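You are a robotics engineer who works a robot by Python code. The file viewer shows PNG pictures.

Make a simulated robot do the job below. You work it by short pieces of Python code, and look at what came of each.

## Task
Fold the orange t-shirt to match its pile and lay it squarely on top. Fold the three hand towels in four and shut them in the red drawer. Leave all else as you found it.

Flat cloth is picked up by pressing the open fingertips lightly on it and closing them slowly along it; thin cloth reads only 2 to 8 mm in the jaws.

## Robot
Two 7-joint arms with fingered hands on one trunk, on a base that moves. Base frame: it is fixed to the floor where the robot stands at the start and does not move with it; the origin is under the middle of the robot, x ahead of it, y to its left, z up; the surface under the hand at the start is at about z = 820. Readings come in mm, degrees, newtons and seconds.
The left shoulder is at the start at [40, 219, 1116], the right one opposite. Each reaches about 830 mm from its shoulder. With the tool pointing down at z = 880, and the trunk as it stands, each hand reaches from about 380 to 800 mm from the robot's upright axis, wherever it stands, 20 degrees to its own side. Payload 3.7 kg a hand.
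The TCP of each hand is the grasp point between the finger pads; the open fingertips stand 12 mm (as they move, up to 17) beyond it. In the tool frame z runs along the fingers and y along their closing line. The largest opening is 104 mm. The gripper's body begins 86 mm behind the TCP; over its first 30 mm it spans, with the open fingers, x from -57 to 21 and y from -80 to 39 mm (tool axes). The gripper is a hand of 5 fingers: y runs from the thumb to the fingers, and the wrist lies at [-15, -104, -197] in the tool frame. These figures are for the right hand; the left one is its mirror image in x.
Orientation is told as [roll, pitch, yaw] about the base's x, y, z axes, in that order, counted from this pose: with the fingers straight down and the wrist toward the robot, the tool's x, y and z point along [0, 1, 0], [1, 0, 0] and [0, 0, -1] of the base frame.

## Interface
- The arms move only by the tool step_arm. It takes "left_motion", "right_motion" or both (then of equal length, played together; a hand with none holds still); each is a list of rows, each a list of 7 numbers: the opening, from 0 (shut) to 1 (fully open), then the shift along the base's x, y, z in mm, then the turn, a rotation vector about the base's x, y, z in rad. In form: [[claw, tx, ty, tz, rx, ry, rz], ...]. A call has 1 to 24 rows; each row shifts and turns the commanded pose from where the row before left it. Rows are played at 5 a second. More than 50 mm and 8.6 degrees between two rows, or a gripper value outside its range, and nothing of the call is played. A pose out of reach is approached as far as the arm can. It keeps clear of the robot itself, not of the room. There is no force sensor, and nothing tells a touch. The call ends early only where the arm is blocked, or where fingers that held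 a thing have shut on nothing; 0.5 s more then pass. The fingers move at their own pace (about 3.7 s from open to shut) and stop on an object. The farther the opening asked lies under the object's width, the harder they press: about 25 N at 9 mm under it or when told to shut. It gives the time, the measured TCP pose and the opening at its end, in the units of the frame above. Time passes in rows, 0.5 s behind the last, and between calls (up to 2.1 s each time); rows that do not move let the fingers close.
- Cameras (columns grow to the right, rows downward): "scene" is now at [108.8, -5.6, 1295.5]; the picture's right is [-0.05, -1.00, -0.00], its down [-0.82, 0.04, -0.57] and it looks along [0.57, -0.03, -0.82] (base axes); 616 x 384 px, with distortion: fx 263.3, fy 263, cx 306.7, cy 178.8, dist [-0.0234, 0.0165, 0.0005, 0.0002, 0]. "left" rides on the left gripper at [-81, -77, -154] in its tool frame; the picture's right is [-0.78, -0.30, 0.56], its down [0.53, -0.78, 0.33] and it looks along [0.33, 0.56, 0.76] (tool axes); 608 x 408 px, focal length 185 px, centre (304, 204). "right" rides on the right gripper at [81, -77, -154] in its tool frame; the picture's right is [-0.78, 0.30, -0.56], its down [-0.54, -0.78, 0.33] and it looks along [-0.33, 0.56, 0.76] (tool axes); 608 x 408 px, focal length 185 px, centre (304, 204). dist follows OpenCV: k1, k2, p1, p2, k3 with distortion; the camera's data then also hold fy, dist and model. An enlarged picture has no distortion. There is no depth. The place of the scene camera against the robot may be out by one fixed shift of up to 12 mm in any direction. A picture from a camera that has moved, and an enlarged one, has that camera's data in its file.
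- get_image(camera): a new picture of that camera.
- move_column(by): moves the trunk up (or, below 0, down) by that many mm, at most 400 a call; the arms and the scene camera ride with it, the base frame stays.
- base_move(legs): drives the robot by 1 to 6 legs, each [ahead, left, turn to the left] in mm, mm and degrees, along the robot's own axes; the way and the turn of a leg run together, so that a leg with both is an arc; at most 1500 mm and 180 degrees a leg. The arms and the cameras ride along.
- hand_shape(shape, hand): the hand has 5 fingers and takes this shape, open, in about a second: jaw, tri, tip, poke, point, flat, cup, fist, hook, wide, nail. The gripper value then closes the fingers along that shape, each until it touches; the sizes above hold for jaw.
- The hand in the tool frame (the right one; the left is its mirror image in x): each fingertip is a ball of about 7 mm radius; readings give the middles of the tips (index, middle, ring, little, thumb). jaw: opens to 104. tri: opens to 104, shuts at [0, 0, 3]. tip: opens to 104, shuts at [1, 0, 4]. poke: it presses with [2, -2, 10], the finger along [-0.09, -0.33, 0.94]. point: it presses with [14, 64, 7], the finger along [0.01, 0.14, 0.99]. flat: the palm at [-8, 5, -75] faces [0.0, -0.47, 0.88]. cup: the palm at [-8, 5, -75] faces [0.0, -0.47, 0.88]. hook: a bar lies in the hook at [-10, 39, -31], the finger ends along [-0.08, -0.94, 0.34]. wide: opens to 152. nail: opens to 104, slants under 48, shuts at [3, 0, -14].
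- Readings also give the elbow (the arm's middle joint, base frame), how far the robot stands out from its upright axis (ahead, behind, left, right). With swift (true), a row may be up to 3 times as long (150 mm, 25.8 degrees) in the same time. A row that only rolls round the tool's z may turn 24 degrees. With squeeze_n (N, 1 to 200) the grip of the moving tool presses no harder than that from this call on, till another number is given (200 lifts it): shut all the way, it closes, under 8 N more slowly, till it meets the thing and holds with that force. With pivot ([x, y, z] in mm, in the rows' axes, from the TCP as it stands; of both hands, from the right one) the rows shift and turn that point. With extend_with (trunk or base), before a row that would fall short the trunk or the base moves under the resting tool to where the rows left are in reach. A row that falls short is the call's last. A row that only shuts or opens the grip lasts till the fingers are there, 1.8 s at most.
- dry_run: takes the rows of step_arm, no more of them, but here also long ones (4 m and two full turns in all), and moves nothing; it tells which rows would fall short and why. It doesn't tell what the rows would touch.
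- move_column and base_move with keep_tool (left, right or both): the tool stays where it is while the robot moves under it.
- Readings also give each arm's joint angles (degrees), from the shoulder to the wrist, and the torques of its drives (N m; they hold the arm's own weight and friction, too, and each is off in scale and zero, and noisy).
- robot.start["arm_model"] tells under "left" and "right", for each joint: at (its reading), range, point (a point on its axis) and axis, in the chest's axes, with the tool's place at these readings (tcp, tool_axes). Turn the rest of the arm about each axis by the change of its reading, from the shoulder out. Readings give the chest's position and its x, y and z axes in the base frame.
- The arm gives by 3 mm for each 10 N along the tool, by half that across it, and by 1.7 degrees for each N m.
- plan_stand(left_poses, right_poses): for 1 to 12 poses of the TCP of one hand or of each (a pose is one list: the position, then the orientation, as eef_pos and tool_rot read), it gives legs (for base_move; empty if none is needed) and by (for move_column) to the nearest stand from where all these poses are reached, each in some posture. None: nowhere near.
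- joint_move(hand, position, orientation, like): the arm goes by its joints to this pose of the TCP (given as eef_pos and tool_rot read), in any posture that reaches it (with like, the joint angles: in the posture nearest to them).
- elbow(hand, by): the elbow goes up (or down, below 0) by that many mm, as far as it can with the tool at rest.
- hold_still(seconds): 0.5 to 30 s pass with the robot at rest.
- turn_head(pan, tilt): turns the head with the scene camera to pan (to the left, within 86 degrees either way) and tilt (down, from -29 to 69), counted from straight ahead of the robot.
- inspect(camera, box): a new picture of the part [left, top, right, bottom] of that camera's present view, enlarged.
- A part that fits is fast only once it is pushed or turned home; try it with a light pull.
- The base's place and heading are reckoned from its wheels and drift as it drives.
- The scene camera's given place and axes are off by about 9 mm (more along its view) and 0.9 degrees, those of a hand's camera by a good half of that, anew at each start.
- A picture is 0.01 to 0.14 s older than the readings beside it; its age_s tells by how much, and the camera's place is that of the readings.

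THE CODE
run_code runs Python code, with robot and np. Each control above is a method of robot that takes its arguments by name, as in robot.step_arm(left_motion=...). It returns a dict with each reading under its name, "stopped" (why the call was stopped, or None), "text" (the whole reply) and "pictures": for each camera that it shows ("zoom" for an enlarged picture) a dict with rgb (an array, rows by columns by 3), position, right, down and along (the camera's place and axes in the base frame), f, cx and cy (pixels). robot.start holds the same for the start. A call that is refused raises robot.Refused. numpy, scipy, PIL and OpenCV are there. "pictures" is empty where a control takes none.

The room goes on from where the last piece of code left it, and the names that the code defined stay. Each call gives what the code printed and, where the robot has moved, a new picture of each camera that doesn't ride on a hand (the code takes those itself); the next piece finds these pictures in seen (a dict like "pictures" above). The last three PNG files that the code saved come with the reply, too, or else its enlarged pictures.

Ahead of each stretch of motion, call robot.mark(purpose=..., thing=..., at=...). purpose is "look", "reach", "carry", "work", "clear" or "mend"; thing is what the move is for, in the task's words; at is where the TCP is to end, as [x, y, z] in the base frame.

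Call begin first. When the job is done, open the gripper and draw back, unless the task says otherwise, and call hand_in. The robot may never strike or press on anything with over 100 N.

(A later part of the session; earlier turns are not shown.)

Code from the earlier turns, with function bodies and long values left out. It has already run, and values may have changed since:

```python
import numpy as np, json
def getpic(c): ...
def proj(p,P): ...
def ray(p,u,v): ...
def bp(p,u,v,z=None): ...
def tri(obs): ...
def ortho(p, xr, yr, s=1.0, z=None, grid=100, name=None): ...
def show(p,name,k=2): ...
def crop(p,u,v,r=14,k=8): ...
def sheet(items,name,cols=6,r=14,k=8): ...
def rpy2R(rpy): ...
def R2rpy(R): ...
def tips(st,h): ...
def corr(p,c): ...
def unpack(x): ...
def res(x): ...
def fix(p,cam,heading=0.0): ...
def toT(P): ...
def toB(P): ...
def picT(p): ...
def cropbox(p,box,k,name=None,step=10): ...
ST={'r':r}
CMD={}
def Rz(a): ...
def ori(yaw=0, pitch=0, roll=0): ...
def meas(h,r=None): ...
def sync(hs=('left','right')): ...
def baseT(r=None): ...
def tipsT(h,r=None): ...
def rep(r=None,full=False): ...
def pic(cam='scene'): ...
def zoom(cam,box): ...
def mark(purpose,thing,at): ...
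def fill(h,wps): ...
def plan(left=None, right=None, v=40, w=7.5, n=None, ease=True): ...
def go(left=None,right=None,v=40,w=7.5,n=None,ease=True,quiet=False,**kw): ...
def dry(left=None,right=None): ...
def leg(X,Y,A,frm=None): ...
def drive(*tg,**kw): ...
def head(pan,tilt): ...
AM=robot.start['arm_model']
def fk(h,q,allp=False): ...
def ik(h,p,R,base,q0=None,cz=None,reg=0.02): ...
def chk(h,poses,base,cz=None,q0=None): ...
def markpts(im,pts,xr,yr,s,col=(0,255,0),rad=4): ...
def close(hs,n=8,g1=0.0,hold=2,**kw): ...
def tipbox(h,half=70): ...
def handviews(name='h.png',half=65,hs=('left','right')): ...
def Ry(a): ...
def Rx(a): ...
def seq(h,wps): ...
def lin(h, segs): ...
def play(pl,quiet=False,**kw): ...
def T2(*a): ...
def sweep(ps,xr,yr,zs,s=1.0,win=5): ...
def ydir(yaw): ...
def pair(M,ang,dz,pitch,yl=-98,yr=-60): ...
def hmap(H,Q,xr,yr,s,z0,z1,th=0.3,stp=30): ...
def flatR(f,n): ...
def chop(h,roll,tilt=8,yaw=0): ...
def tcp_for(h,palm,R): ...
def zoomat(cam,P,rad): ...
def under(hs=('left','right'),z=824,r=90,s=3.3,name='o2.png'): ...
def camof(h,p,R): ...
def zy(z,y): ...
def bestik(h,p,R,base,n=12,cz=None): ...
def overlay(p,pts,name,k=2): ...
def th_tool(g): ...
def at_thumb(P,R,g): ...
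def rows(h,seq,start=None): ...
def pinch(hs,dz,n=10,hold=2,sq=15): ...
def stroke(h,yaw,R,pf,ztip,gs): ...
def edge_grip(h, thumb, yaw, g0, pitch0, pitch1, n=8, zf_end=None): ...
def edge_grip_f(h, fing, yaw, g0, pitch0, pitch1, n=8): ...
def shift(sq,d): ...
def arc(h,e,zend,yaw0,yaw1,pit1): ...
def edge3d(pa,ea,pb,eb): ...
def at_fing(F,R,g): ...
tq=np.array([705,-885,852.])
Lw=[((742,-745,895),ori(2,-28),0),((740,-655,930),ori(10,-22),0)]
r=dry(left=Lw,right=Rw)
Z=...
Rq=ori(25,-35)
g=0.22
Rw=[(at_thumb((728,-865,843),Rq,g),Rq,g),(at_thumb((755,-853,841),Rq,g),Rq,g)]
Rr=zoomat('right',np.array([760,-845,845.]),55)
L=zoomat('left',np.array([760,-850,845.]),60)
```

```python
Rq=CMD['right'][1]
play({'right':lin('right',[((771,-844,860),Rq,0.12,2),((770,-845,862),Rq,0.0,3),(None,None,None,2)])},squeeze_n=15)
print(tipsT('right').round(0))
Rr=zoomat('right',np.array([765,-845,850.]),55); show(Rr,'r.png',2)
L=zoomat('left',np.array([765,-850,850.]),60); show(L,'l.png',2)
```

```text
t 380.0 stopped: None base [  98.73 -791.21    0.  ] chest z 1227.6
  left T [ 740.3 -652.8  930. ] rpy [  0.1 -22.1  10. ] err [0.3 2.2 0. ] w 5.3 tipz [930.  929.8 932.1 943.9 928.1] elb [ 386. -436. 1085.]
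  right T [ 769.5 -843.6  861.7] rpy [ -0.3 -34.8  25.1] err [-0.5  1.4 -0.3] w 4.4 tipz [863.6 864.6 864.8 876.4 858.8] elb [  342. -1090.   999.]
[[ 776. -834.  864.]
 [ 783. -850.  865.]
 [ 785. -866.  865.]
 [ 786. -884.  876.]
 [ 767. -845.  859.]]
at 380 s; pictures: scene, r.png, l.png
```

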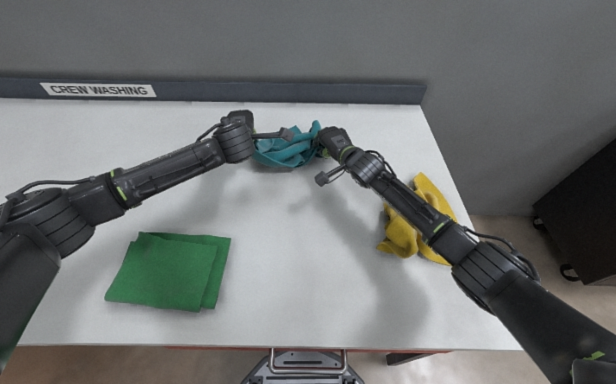

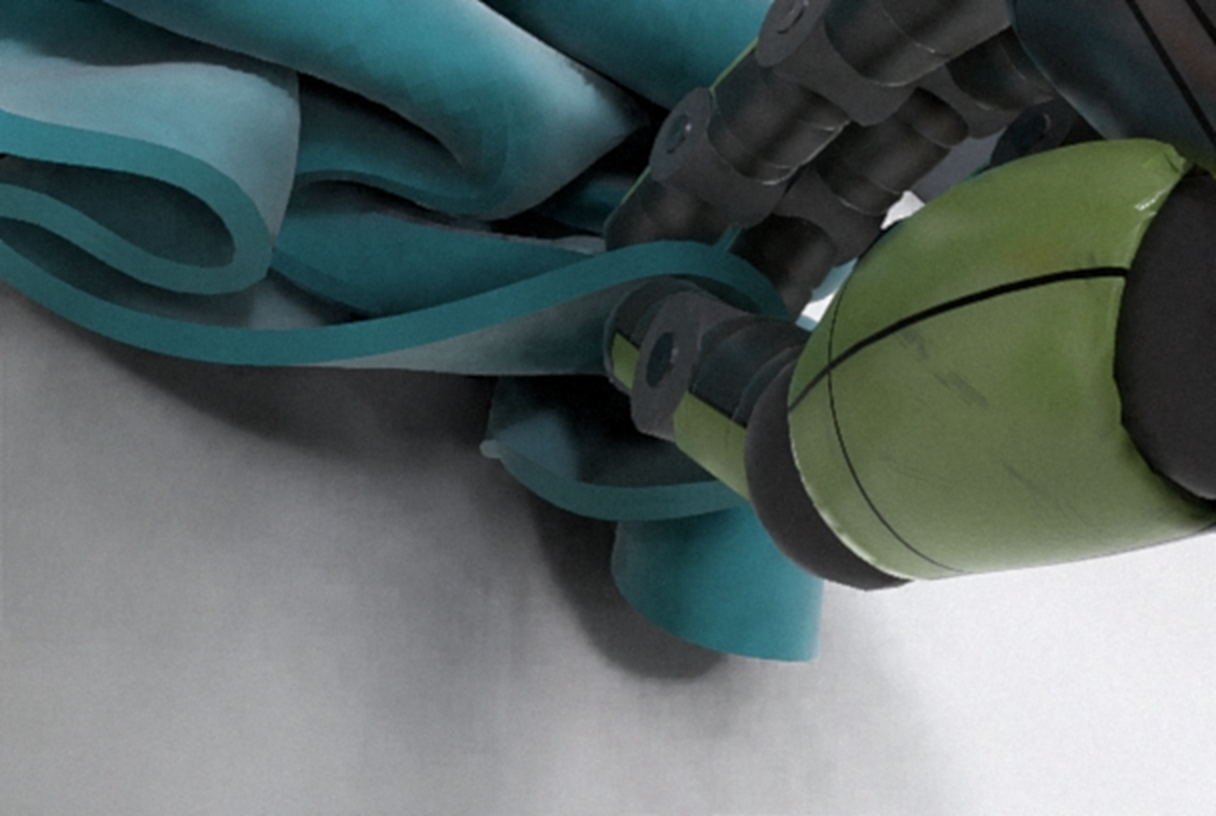

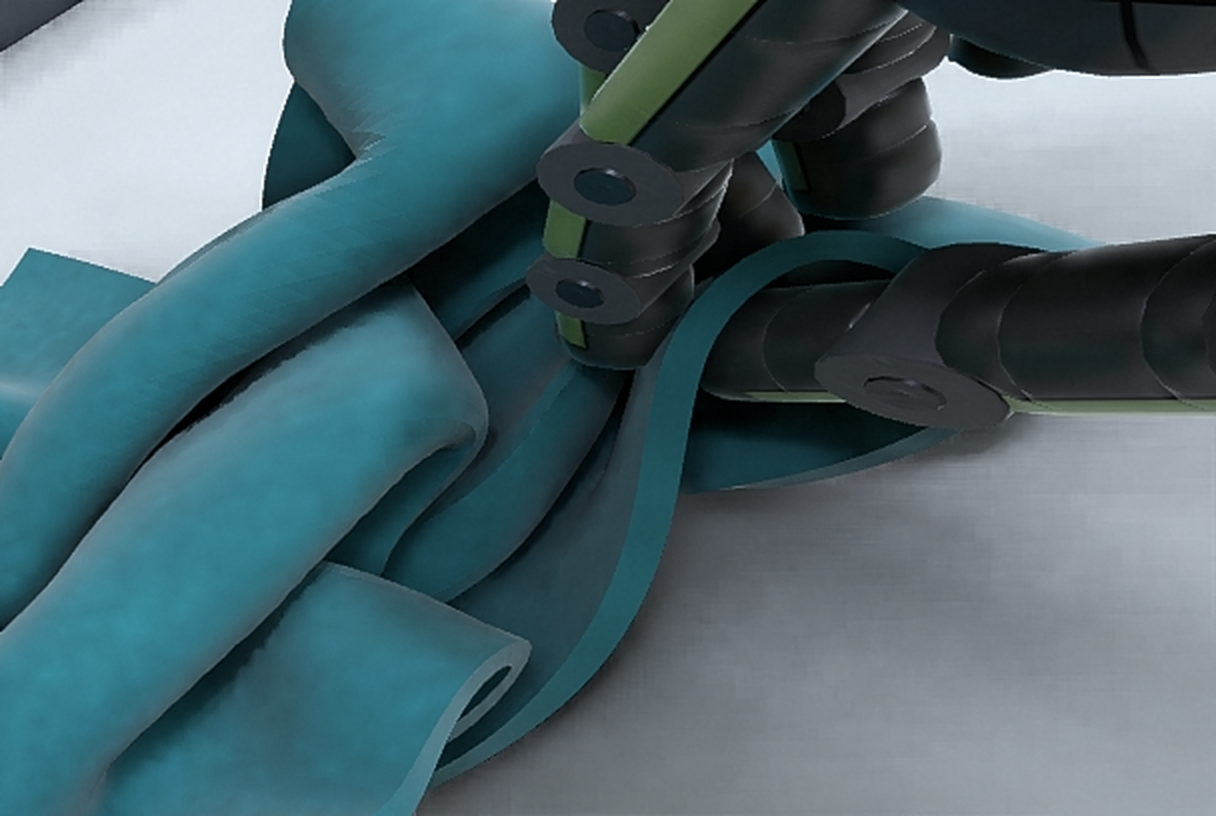

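```python
Lw=[((735,-630,985),ori(10,-20),0),((700,-560,1145),ori(10,-12),0)]
Rw=[((745,-865,945),ori(18,-26),0),((700,-885,1145),ori(8,-12),0)]
r=dry(left=Lw,right=Rw)
if r['text'].startswith('every row'):
    mark('work','teal towel',Lw[-1][0])
    go(left=Lw,right=Rw,v=24)
```

```text
every row is in reach
left fingertips at the last pose, as now bent (base frame): [[844.0, -335.0, 1143.0], [835.0, -319.0, 1144.0], [824.0, -307.0, 1146.0], [816.0, -293.0, 1158.0], [830.0, -335.0, 1144.0]]
right fingertips at the last pose, as now bent (base frame): [[932.0, -635.0, 1143.0], [939.0, -650.0, 1144.0], [941.0, -667.0, 1146.0], [947.0, -681.0, 1160.0], [922.0, -645.0, 1144.0]]
t 384.1 stopped: None base [  98.73 -791.21    0.  ] chest z 1228.3
  left T [ 700.6 -559.3 1144.9] rpy [ -0.3 -12.1  10.1] err [ 0.6  0.7 -0.1] w 5.3 tipz [1142.7 1142.9 1146.  1158.1 1143.5] elb [ 378. -367. 1195.]
  right T [ 699.9 -884.3 1145.4] rpy [  0.  -11.9   8.2] err [-0.1  0.7  0.4] w 3.7 tipz [1143.2 1144.3 1145.8 1159.1 1144.1] elb [  424. -1106.  1133.]
at 384 s; pictures: scene
```

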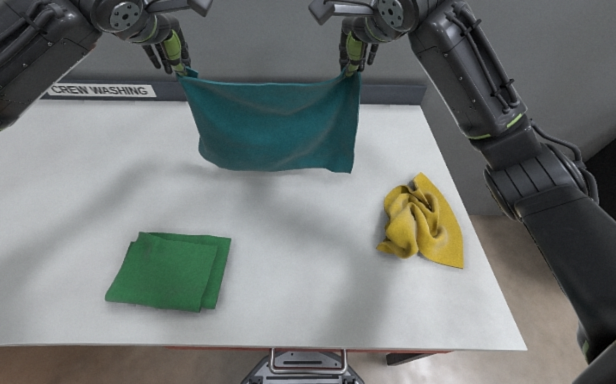

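```python
Z=zoomat('scene',np.array([700,-720,1010.]),230); show(Z,'s.png',2)
L=pic('left'); show(L,'l.png',2)
Rr=pic('right'); show(Rr,'r.png',2)
```

```text
at 385 s; pictures: s.png, l.png, r.png
```

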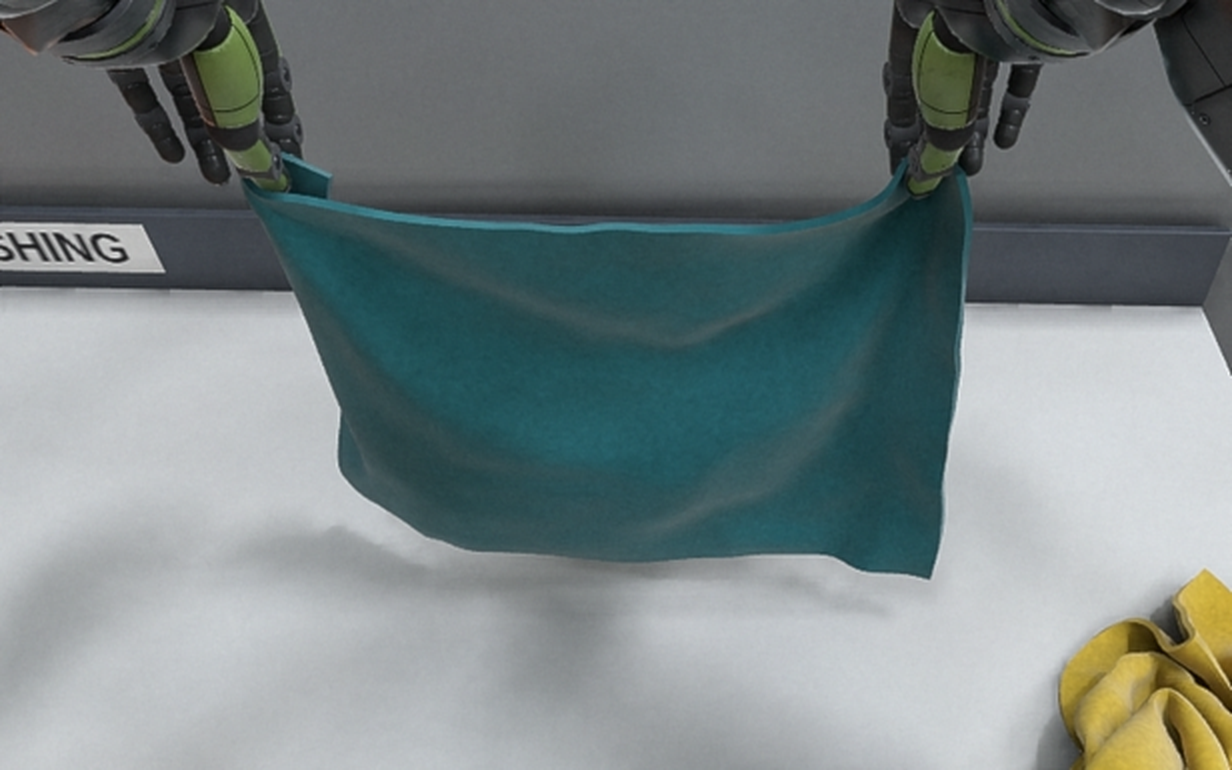

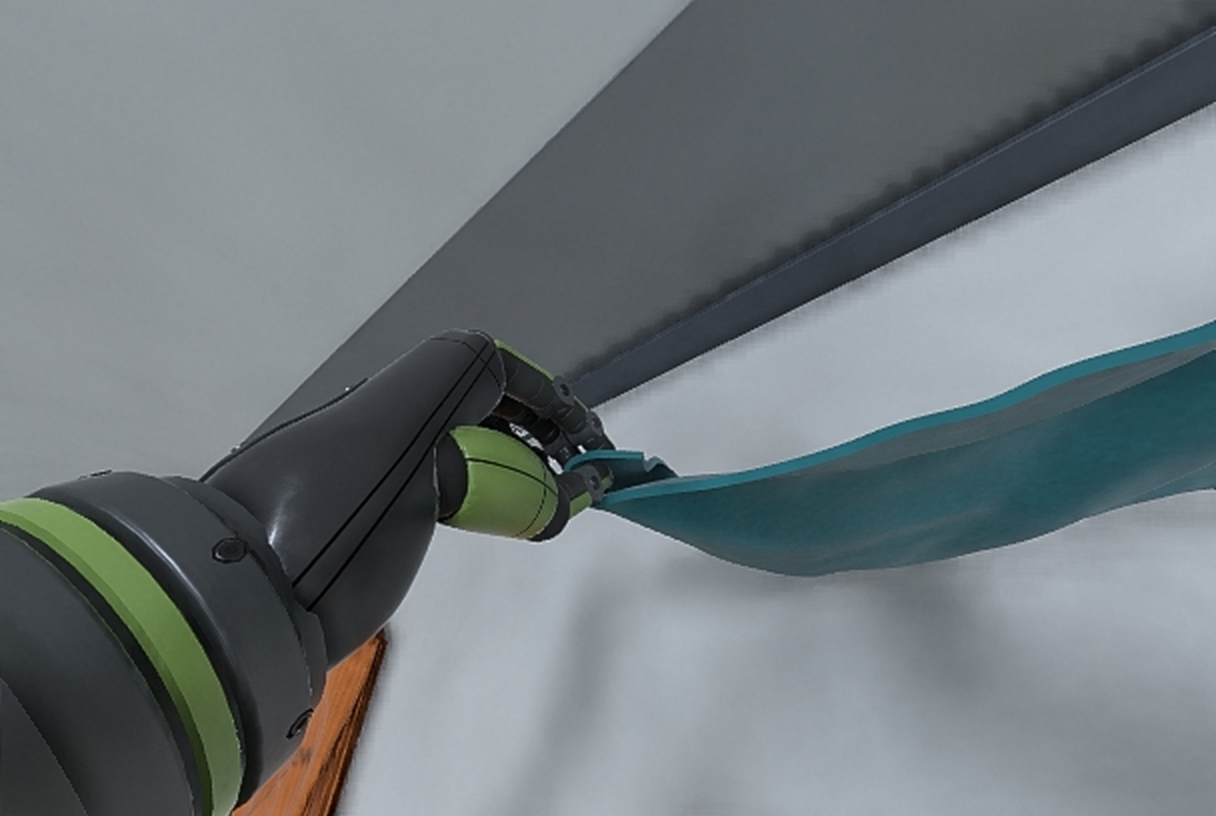

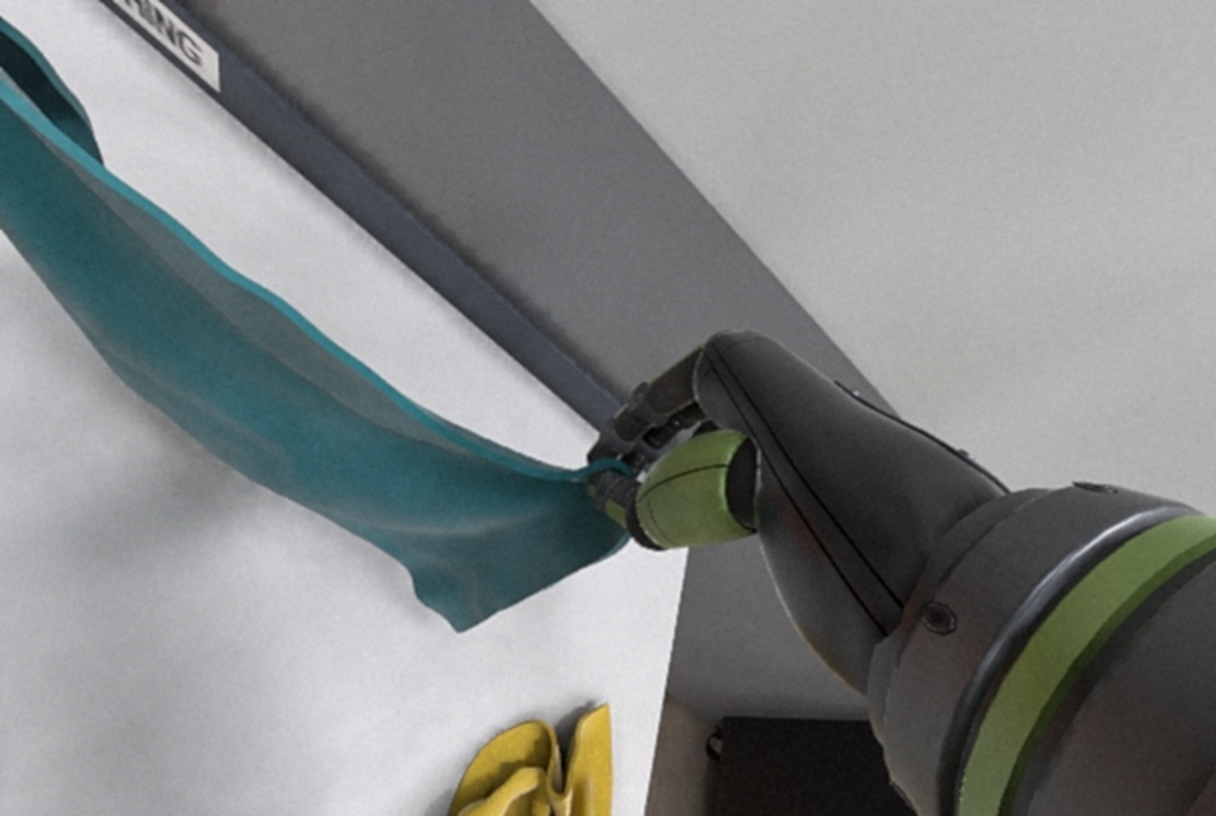

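```python
for p,pit in (((700,-545,1145),-12),((700,-545,1145),10),((600,-545,1000),0),((450,-545,860),0),((450,-545,860),15)):
    out=[]
    for yaw in (30,50,70,90,110):
        r=robot.dry_run(left_motion=rows('left',[(np.array(p,float),ori(yaw,pit),0)]))
        out.append((yaw,'ok' if r['text'].startswith('every') else r['text'][30:110].split('(')[1][7:60]))
    print(p,pit,out)
print(AM['left']['range'], ST['r']['left_joint angles'])
```

```text
(700, -545, 1145) -12 [(30, 'ok'), (50, 'ok'), (70, 'ok'), (90, 'ok'), (110, 'ok')]
(700, -545, 1145) 10 [(30, 'ok'), (50, 'ok'), (70, 'ok'), (90, 'ok'), (110, 'ok')]
(600, -545, 1000) 0 [(30, 'ok'), (50, 'ok'), (70, 'ok'), (90, 'ok'), (110, 'ok')]
(450, -545, 860) 0 [(30, 'ok'), (50, 'ok'), (70, 'ok'), (90, 'ok'), (110, 'joint 6, 7 at its end ')]
(450, -545, 860) 15 [(30, 'ok'), (50, 'ok'), (70, 'ok'), (90, 'ok'), (110, 'ok')]
[[-66.0, 170.0], [-23.0, 147.0], [-147.0, 147.0], [2.0, 144.0], [-164.0, 164.0], [-115.0, 115.0], [-172.0, 172.0]] [79.6, 43.2, -58.6, 99.6, 43.4, -88.2, 54.5]
at 387 s; pictures: scene
```

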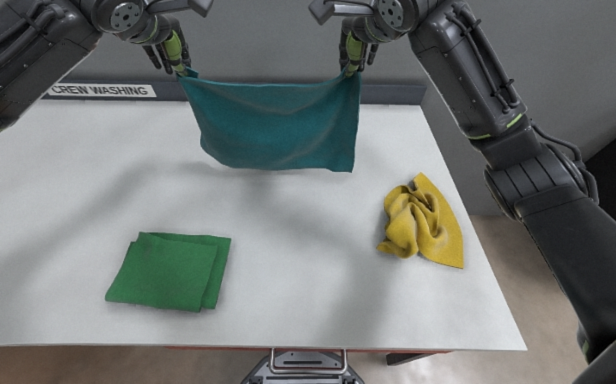

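```python
poses=[(np.array([700,-550,1145.]),ori(y,pt)) for y,pt in ((10,-12),(30,-8),(50,-4),(70,0),(90,0),(105,0),(120,0))]
q=chk('left',poses[:6],baseT())
q=chk('left',[(np.array(p,float),ori(y,pt)) for p,y,pt in (((720,-540,1100),105,0),((640,-540,1030),105,0),((560,-540,960),105,0),((620,-540,940),105,0),((680,-540,860),105,0))],baseT(),q0=q)
r=dry(left=[((700,-550,1145),ori(60,-2),0),((700,-540,1145),ori(110,0),0),((720,-540,1100),None,0),((640,-540,1030),None,0),((560,-540,960),None,0),((620,-540,940),None,0),((680,-540,860),None,0)])
print(r['text'])
```

```text
left [ 700. -550. 1145.] err 0.0 [ 79.  44. -59.  99.  44. -87.  53.] elb [ 374. -362. 1194.]
   left [ 700. -550. 1145.] err 0.0 [  83.   36.  -61.   92.   38. -103.   68.] elb [ 403. -399. 1205.]
   left [ 700. -550. 1145.] err 0.0 [  89.   29.  -68.   82.   41. -113.   83.] elb [ 422. -431. 1230.]
   left [ 700. -550. 1145.] err 0.0 [ 101.   25.  -87.   68.   60. -113.  103.] elb [ 428. -457. 1286.]
   left [ 700. -550. 1145.] err 0.0 [ 108.   16. -105.   53.   77. -113.  118.] elb [ 433. -501. 1320.]
   left [ 700. -550. 1145.] err 0.0 [ 110.    7. -120.   38.   94. -113.  124.] elb [ 437. -547. 1329.]
   left [ 720. -540. 1100.] err 0.0 [ 104.    4. -122.   28.   92. -109.  119.] elb [ 448. -563. 1294.]
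   left [ 640. -540. 1030.] err 0.0 [ 107.   21. -122.   72.   94. -104.  148.] elb [ 428. -471. 1308.]
   left [ 560. -540.  960.] err 0.0 [ 104.   29. -124.   94.   92.  -98.  165.] elb [ 416. -432. 1289.]
   left [ 620. -540.  940.] err 0.0 [  99.   22. -124.   76.   91.  -96.  155.] elb [ 435. -466. 1265.]
   left [ 680. -540.  860.] err 0.0 [  84.    9. -125.   42.   89.  -90.  140.] elb [ 450. -536. 1186.]
every row is in reach
left fingertips at the last pose, as now bent (base frame): [[807.0, -308.0, 856.0], [793.0, -319.0, 857.0], [782.0, -332.0, 860.0], [768.0, -340.0, 872.0], [809.0, -322.0, 859.0]]
every row is in reach
left fingertips at the last pose, as now bent (base frame): [[807.0, -308.0, 856.0], [793.0, -319.0, 857.0], [782.0, -332.0, 860.0], [768.0, -340.0, 872.0], [809.0, -322.0, 859.0]]
at 387 s; pictures: scene
```

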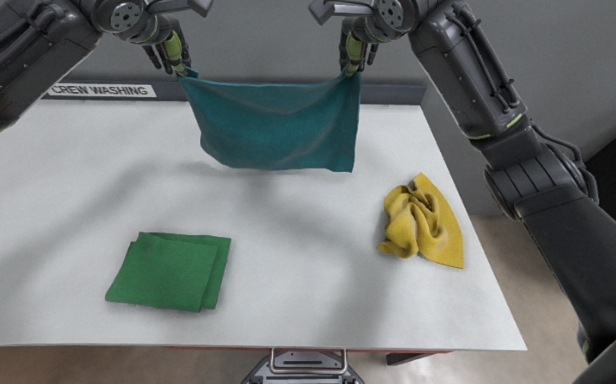

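```python
mark('work','teal towel',(700,-535,1145))
go(left=[((700,-550,1145),ori(60,-2),0),((700,-535,1145),ori(108,2),0)],right=[((700,-885,1145),ori(6,-8),0),((700,-885,1145),ori(4,-6),0)],v=24,w=8)
```

```text
t 390.9 stopped: None base [  98.73 -791.21    0.  ] chest z 1228.1
  left T [ 700.4 -534.9 1144.2] rpy [  0.1   1.8 107.7] err [ 0.4  0.1 -0.8] w 5.0 tipz [1140.4 1140.  1144.3 1156.4 1143.9] elb [ 438. -528. 1322.]
  right T [ 700.8 -885.2 1145.7] rpy [-0.3 -6.   4.3] err [ 0.8 -0.2  0.7] w 3.7 tipz [1142.6 1143.8 1145.8 1159.3 1144.8] elb [  434. -1091.  1150.]
at 391 s; pictures: scene
```

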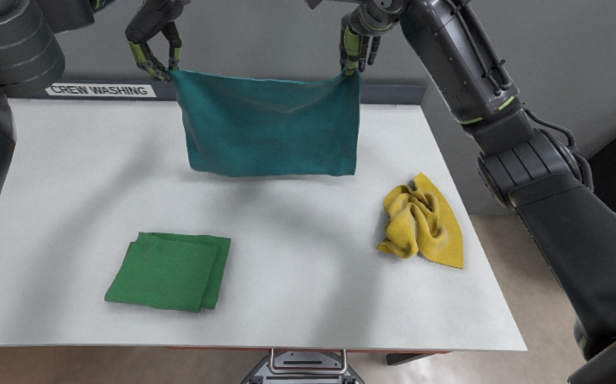

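```python
Z=zoomat('scene',np.array([700,-720,1010.]),230); show(Z,'s.png',2)
L=pic('left'); show(L,'l.png',2)
Rr=pic('right'); show(Rr,'r.png',2)
```

```text
at 392 s; pictures: s.png, l.png, r.png
```

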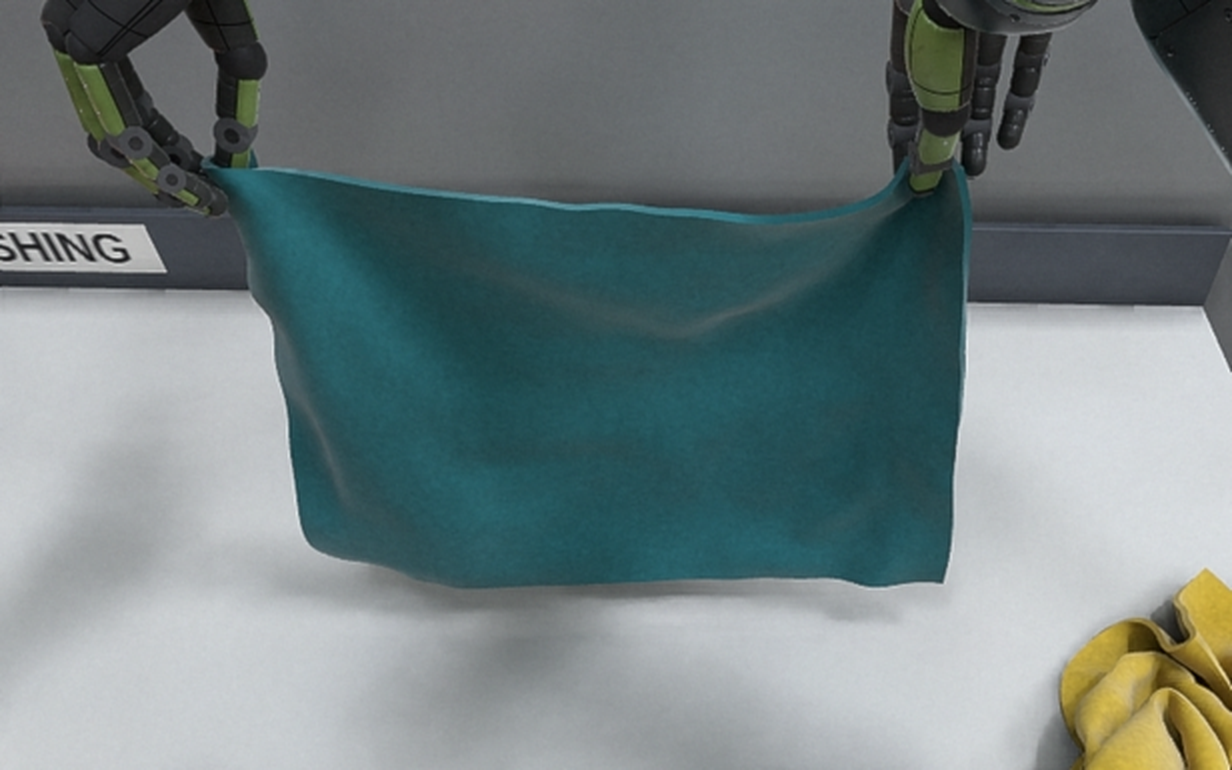

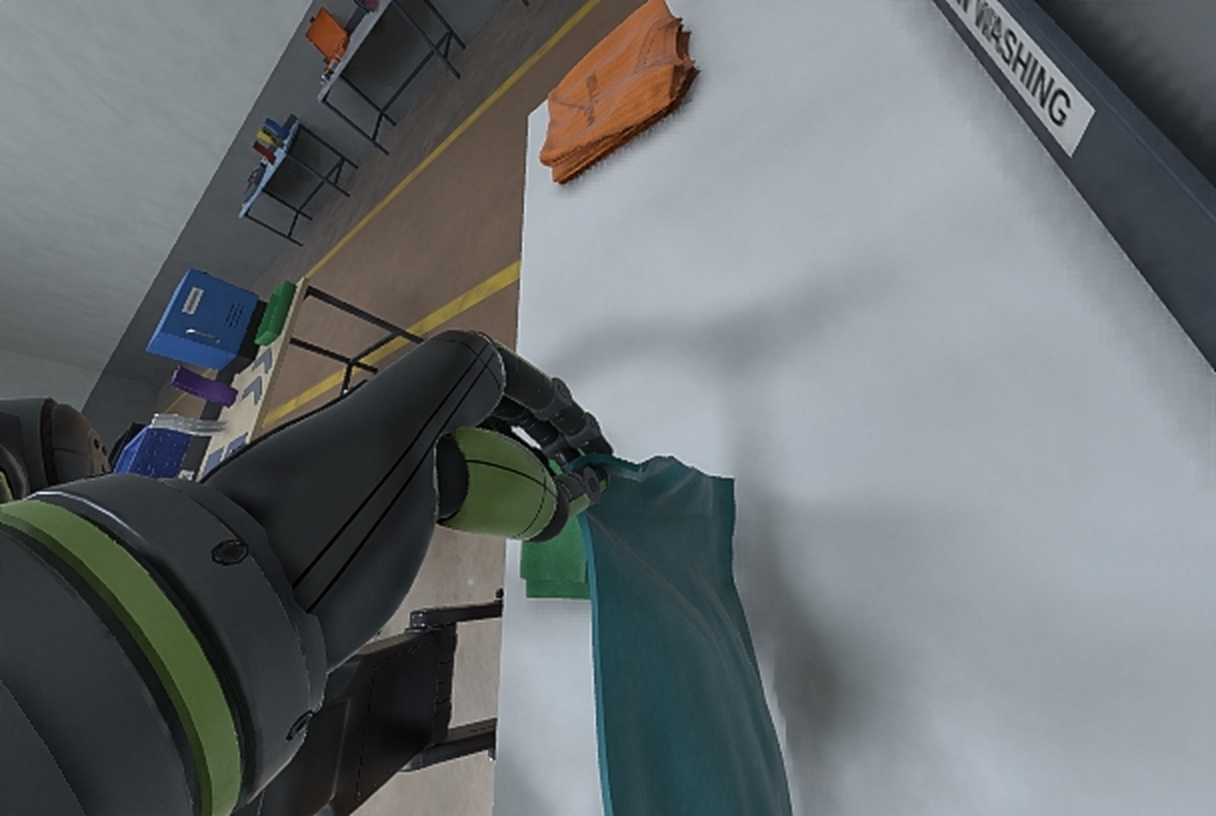

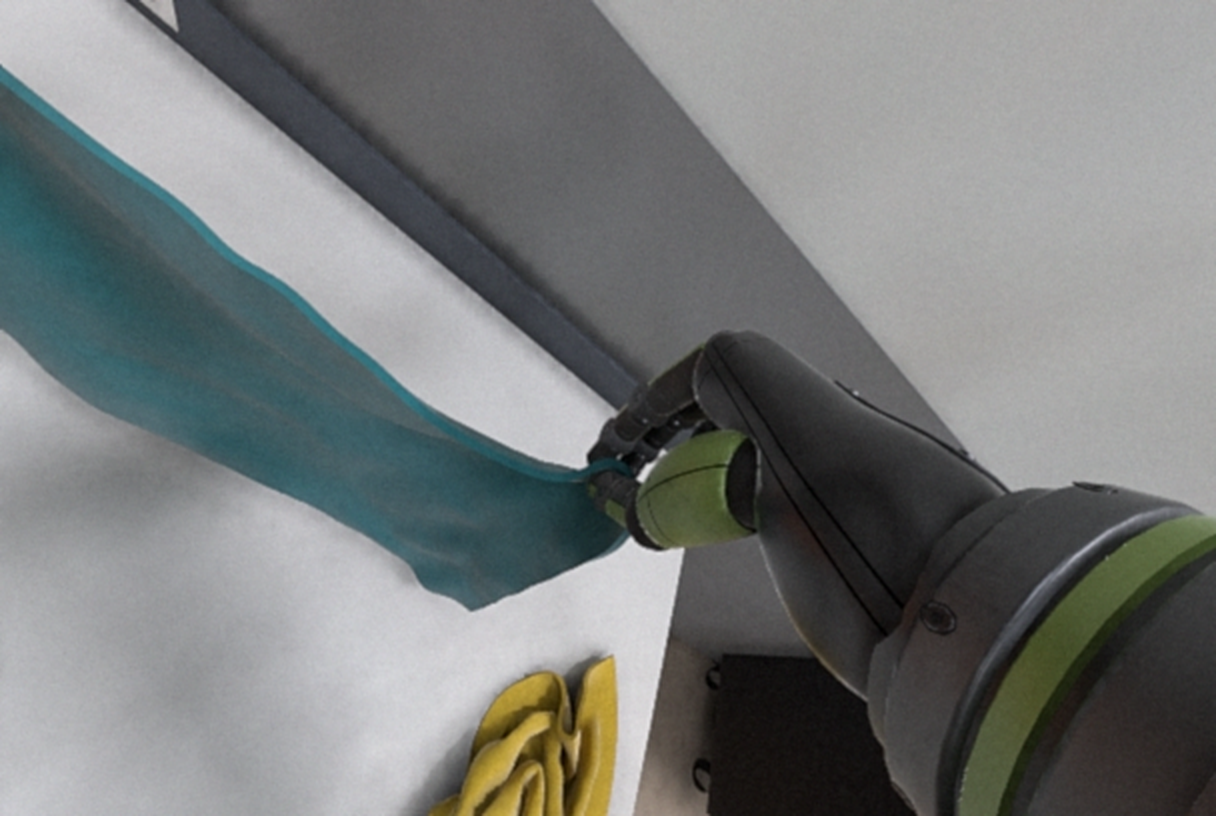

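```python
print('S',T2((Z,944,582),(Rr,471,610)))
print('R?',T2((Z,305,535),(L,734,478)))
print('mid',bp(Z,600/2,583/2,850).round(0))
Lw=[((728,-520,1128),ori(106,0),0),((705,-516,1106),ori(106,0),0),((660,-516,1082),ori(106,0),0),((590,-516,1022),ori(104,0),0),((525,-516,962),ori(102,0),0)]
Rw=[((728,-870,1129),ori(4,-6),0),((705,-866,1107),ori(4,-6),0),((660,-866,1083),ori(4,-6),0),((590,-866,1023),ori(5,-5),0),((525,-866,963),ori(6,-4),0)]
r=dry(left=Lw,right=Rw)
```

```text
S (array([ 669., -935.,  866.]), array([0.8, 0.8]))
R? (array([ 701., -491.,  878.]), array([3.8, 3.8]))
mid [ 681. -693.  850.]
every row is in reach
left fingertips at the last pose, as now bent (base frame): [[652.0, -331.0, 959.0], [638.0, -339.0, 959.0], [625.0, -350.0, 962.0], [610.0, -356.0, 974.0], [652.0, -345.0, 962.0]]
right fingertips at the last pose, as now bent (base frame): [[758.0, -668.0, 960.0], [765.0, -683.0, 961.0], [767.0, -700.0, 964.0], [774.0, -714.0, 977.0], [749.0, -677.0, 962.0]]
at 392 s; pictures: scene
```

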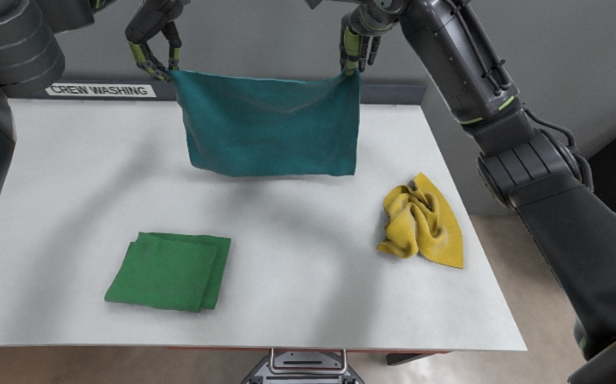

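```python
for x0 in (755,745,735):
    Lw=[((x0,-520,1130),ori(98,0),0),((x0-28,-516,1106),ori(100,0),0),((x0-85,-516,1084),ori(104,0),0),((590,-516,1026),ori(104,0),0),((525,-516,962),ori(102,0),0)]
    Rw=[((x0+8,-870,1128),ori(4,-6),0),((x0-20,-866,1102),ori(4,-6),0),((x0-78,-866,1080),ori(4,-6),0),((595,-866,1022),ori(5,-5),0),((527,-866,960),ori(6,-4),0)]
    r=dry(left=Lw,right=Rw)
    if r['text'].startswith('every row'): break
if r['text'].startswith('every row'):
    print(x0); mark('work','teal towel',Lw[-1][0])
    go(left=Lw,right=Rw,v=26)
    Z=zoomat('scene',np.array([620,-700,860.]),260); show(Z,'s.png',2)
    L=pic('left'); show(L,'l.png',2)
    o=ortho(Z,(450,760),(-1000,-420),s=1.8,z=824,grid=50,name='o.png')
```

```text
left hand would fall short: row 1 (row 1: the arm is stretched; short by 23.0 mm and 4.0 degrees; another posture of the arm reaches the last pose; with extend_with the robot looks for a place from which the rows are in reach)
left fingertips at the last pose, as now bent (base frame): [[652.0, -331.0, 959.0], [637.0, -339.0, 959.0], [625.0, -350.0, 962.0], [610.0, -356.0, 974.0], [652.0, -345.0, 962.0]]
right fingertips at the last pose, as now bent (base frame): [[760.0, -667.0, 957.0], [766.0, -683.0, 958.0], [769.0, -699.0, 961.0], [776.0, -714.0, 974.0], [751.0, -677.0, 959.0]]
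left hand would fall short: row 1 (row 1: joint 4 at its end (1 is at the shoulder); short by 7.0 mm and 1.0 degrees; another posture of the arm reaches the last pose; with extend_with the robot looks for a place from which the rows are in reach)
left fingertips at the last pose, as now bent (base frame): [[652.0, -331.0, 959.0], [637.0, -339.0, 959.0], [625.0, -350.0, 962.0], [610.0, -356.0, 974.0], [652.0, -345.0, 962.0]]
right fingertips at the last pose, as now bent (base frame): [[760.0, -667.0, 957.0], [766.0, -683.0, 958.0], [769.0, -699.0, 961.0], [776.0, -714.0, 974.0], [751.0, -677.0, 959.0]]
every row is in reach
left fingertips at the last pose, as now bent (base frame): [[652.0, -331.0, 959.0], [638.0, -339.0, 959.0], [625.0, -350.0, 962.0], [610.0, -356.0, 974.0], [652.0, -345.0, 962.0]]
right fingertips at the last pose, as now bent (base frame): [[760.0, -667.0, 957.0], [766.0, -683.0, 958.0], [769.0, -699.0, 961.0], [776.0, -714.0, 974.0], [751.0, -677.0, 959.0]]
735
t 395.6 stopped: None base [  98.73 -791.21    0.  ] chest z 1228.7
  left T [ 525.1 -514.9  961.8] rpy [  0.1  -0.1 102.2] err [ 0.1  1.1 -0.2] w 5.0 tipz [958.3 957.9 962.1 974.2 961.4] elb [ 393. -392. 1285.]
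  right T [ 527.1 -865.8  960.9] rpy [-0.1 -3.8  6.1] err [0.1 0.2 0.9] w 3.7 tipz [957.6 958.6 960.7 974.1 960.2] elb [  334. -1144.  1019.]
at 396 s; pictures: scene, s.png, l.png, o.png
```

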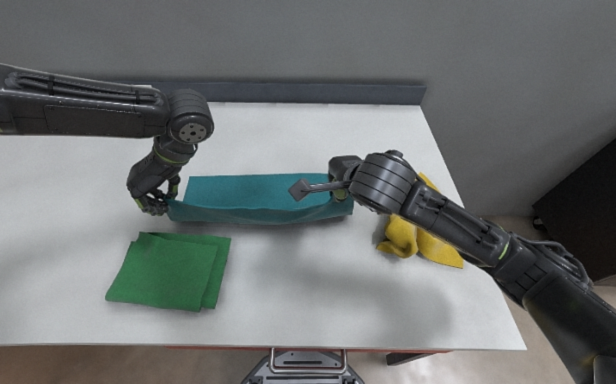

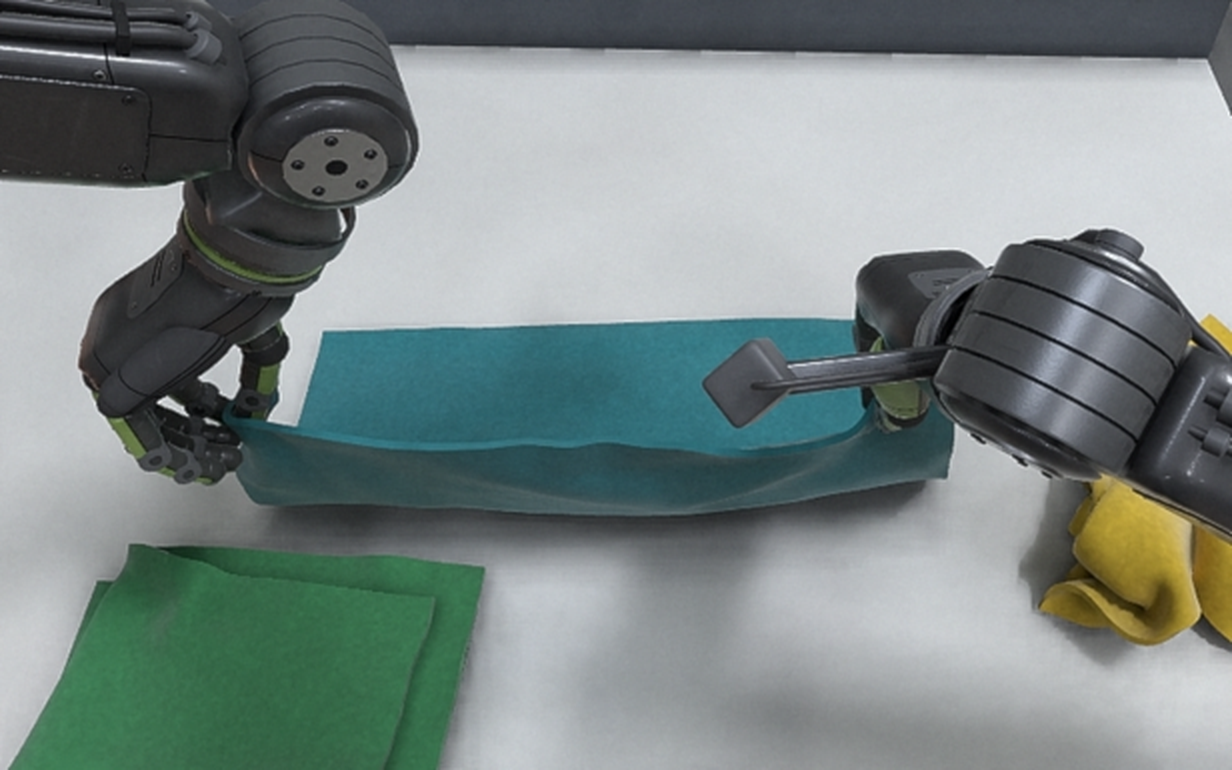

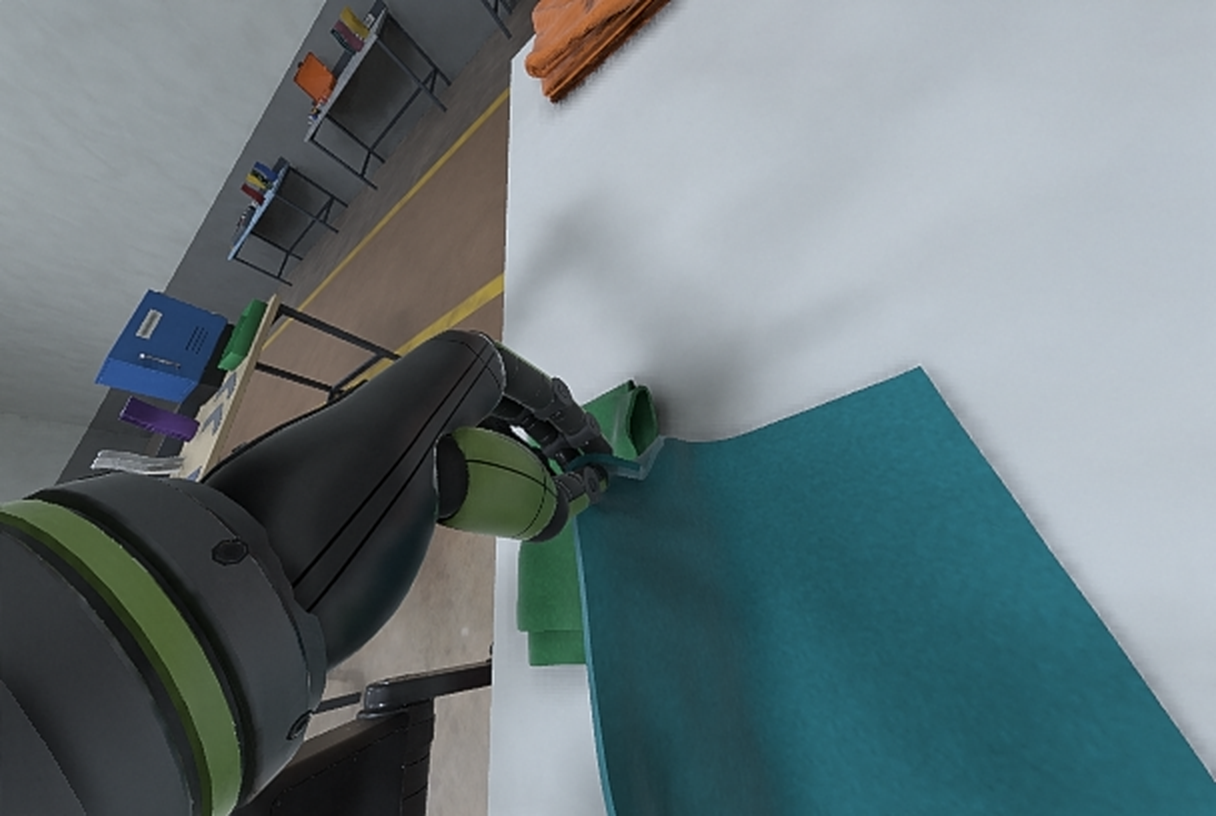

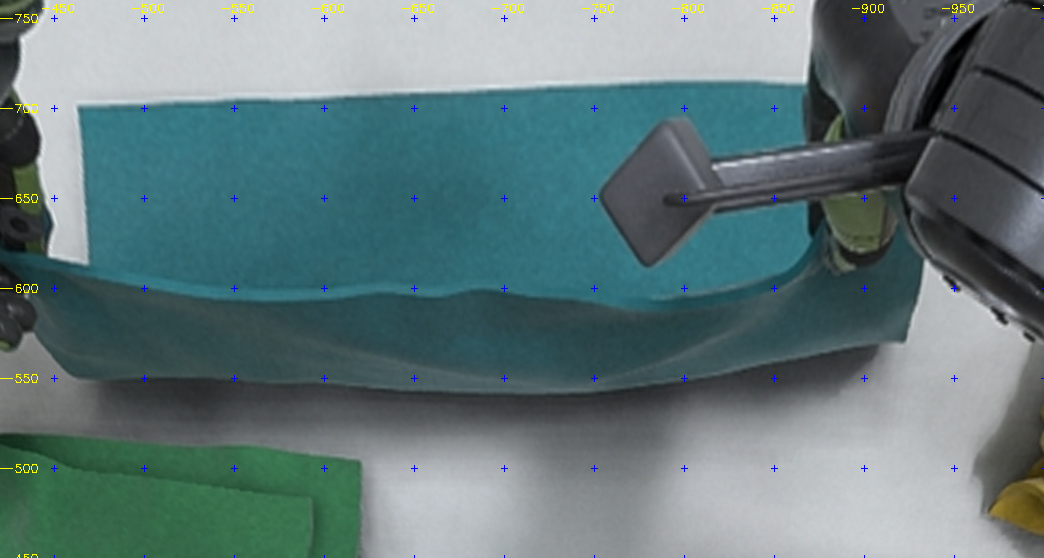

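```python
Lw=[((580,-512,948),ori(104,0),0),((635,-508,912),ori(106,0),0),((668,-506,872),ori(108,0),0),((679,-506,852),ori(108,0),0)]
Rw=[((590,-866,950),ori(4,0),0),((650,-866,915),ori(3,4),0),((686,-866,873),ori(2,8),0),((698,-866,850),ori(2,10),0)]
r=dry(left=Lw,right=Rw)
if r['text'].startswith('every row'):
    mark('work','teal towel',Lw[-1][0])
    go(left=Lw,right=Rw,v=22)
    Z=zoomat('scene',np.array([630,-690,840.]),260); show(Z,'s.png',2)
    under(z=828,r=90)
    o=ortho(Z,(450,760),(-1000,-420),s=1.8,z=828,grid=50,name='o.png')
```

```text
every row is in reach
left fingertips at the last pose, as now bent (base frame): [[796.0, -277.0, 849.0], [782.0, -286.0, 849.0], [771.0, -299.0, 852.0], [757.0, -306.0, 864.0], [797.0, -291.0, 852.0]]
right fingertips at the last pose, as now bent (base frame): [[923.0, -618.0, 845.0], [929.0, -634.0, 846.0], [931.0, -651.0, 850.0], [940.0, -664.0, 862.0], [914.0, -627.0, 850.0]]
t 399.2 stopped: None base [  98.73 -791.21    0.  ] chest z 1228.8
  left T [ 679.7 -505.2  852.6] rpy [  0.   -0.2 107.8] err [0.7 0.8 0.6] w 5.0 tipz [849.1 848.7 852.8 864.9 852.2] elb [ 446. -516. 1178.]
  right T [ 697.6 -865.2  850.9] rpy [ 0.1 10.   2. ] err [-0.4  0.8  0.9] w 3.7 tipz [845.9 846.8 849.6 862.4 851.3] elb [  392. -1060.  1046.]
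at 399 s; pictures: scene, s.png, o2.png, o.png
```

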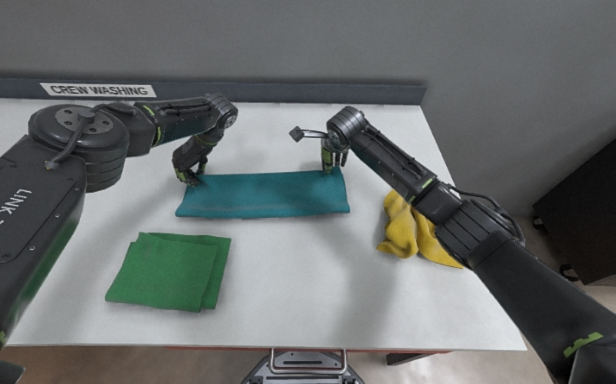

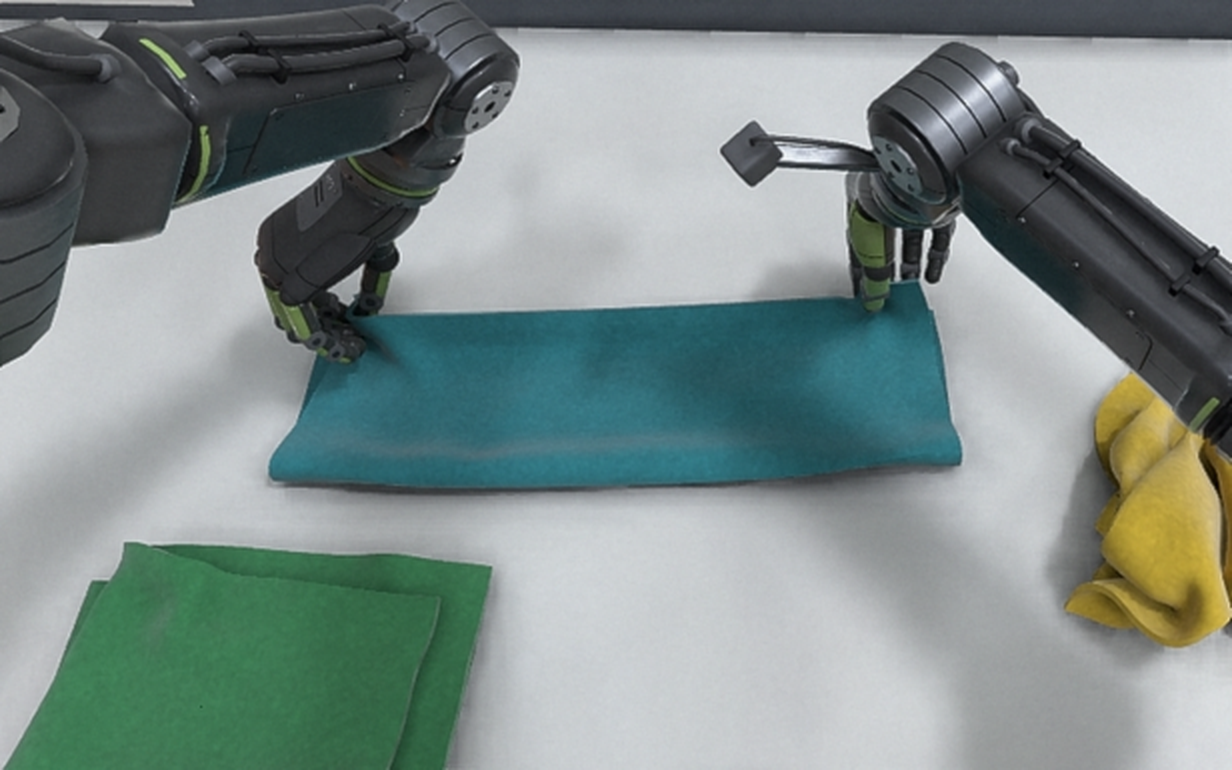

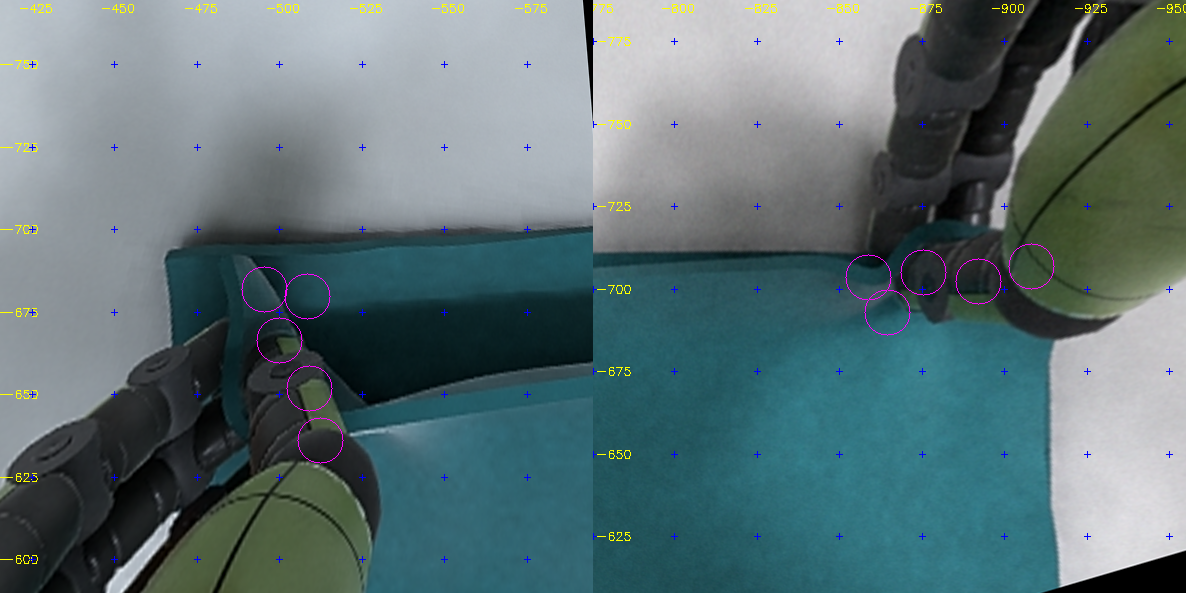

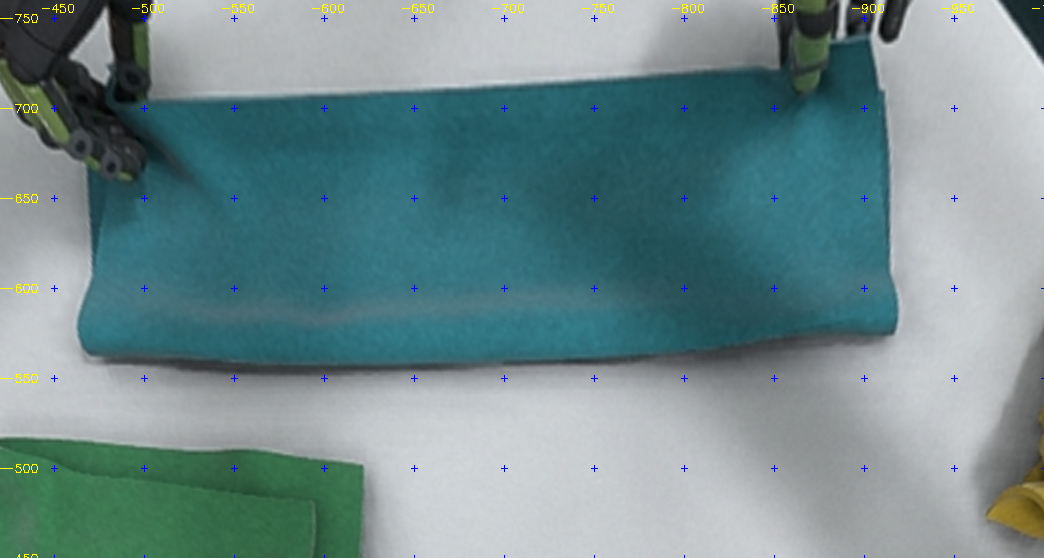

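```python
rep(full=True)
```

```text
t 399.2 stopped: None base [  98.73 -791.21    0.  ] chest z 1228.8
  left T [ 679.7 -505.2  852.6] rpy [  0.   -0.2 107.8] err [0.7 0.8 0.6] w 5.0 tipz [849.1 848.7 852.8 864.9 852.2] elb [ 446. -516. 1178.]
    q [82.3, 13.3, -120.9, 41.1, 84.4, -90.3, 139.1] tq [18.62, -0.05, 2.78, -2.61, -0.68, -0.56, 0.02] tips [[-5.3, 8.7, 3.5], [10.9, 9.1, 3.9], [27.3, 4.9, -0.2], [43.4, 6.6, -12.3], [0.7, -3.1, 0.4]]
  right T [ 697.6 -865.2  850.9] rpy [ 0.1 10.   2. ] err [-0.4  0.8  0.9] w 3.7 tipz [845.9 846.8 849.6 862.4 851.3] elb [  392. -1060.  1046.]
    q [52.0, 11.7, -52.5, 67.0, 28.2, -75.1, 38.9] tq [17.1, -0.21, 3.68, 4.33, -0.44, 0.42, 0.02] tips [[6.3, 7.2, 3.8], [-10.4, 7.8, 2.8], [-26.7, 4.1, 0.5], [-42.9, 5.9, -12.8], [1.1, -4.6, 0.4]]
at 399 s; pictures: none, as the robot has not moved
```

```python
p=pic(); show(p,'s.png',2)
Z=zoomat('scene',(600,-700,820),330); ortho(Z,(300,800),(-1220,-330),1.3,name='o.png')
handviews()
```

```text
at 399 s; pictures: s.png, o.png, h.png
```

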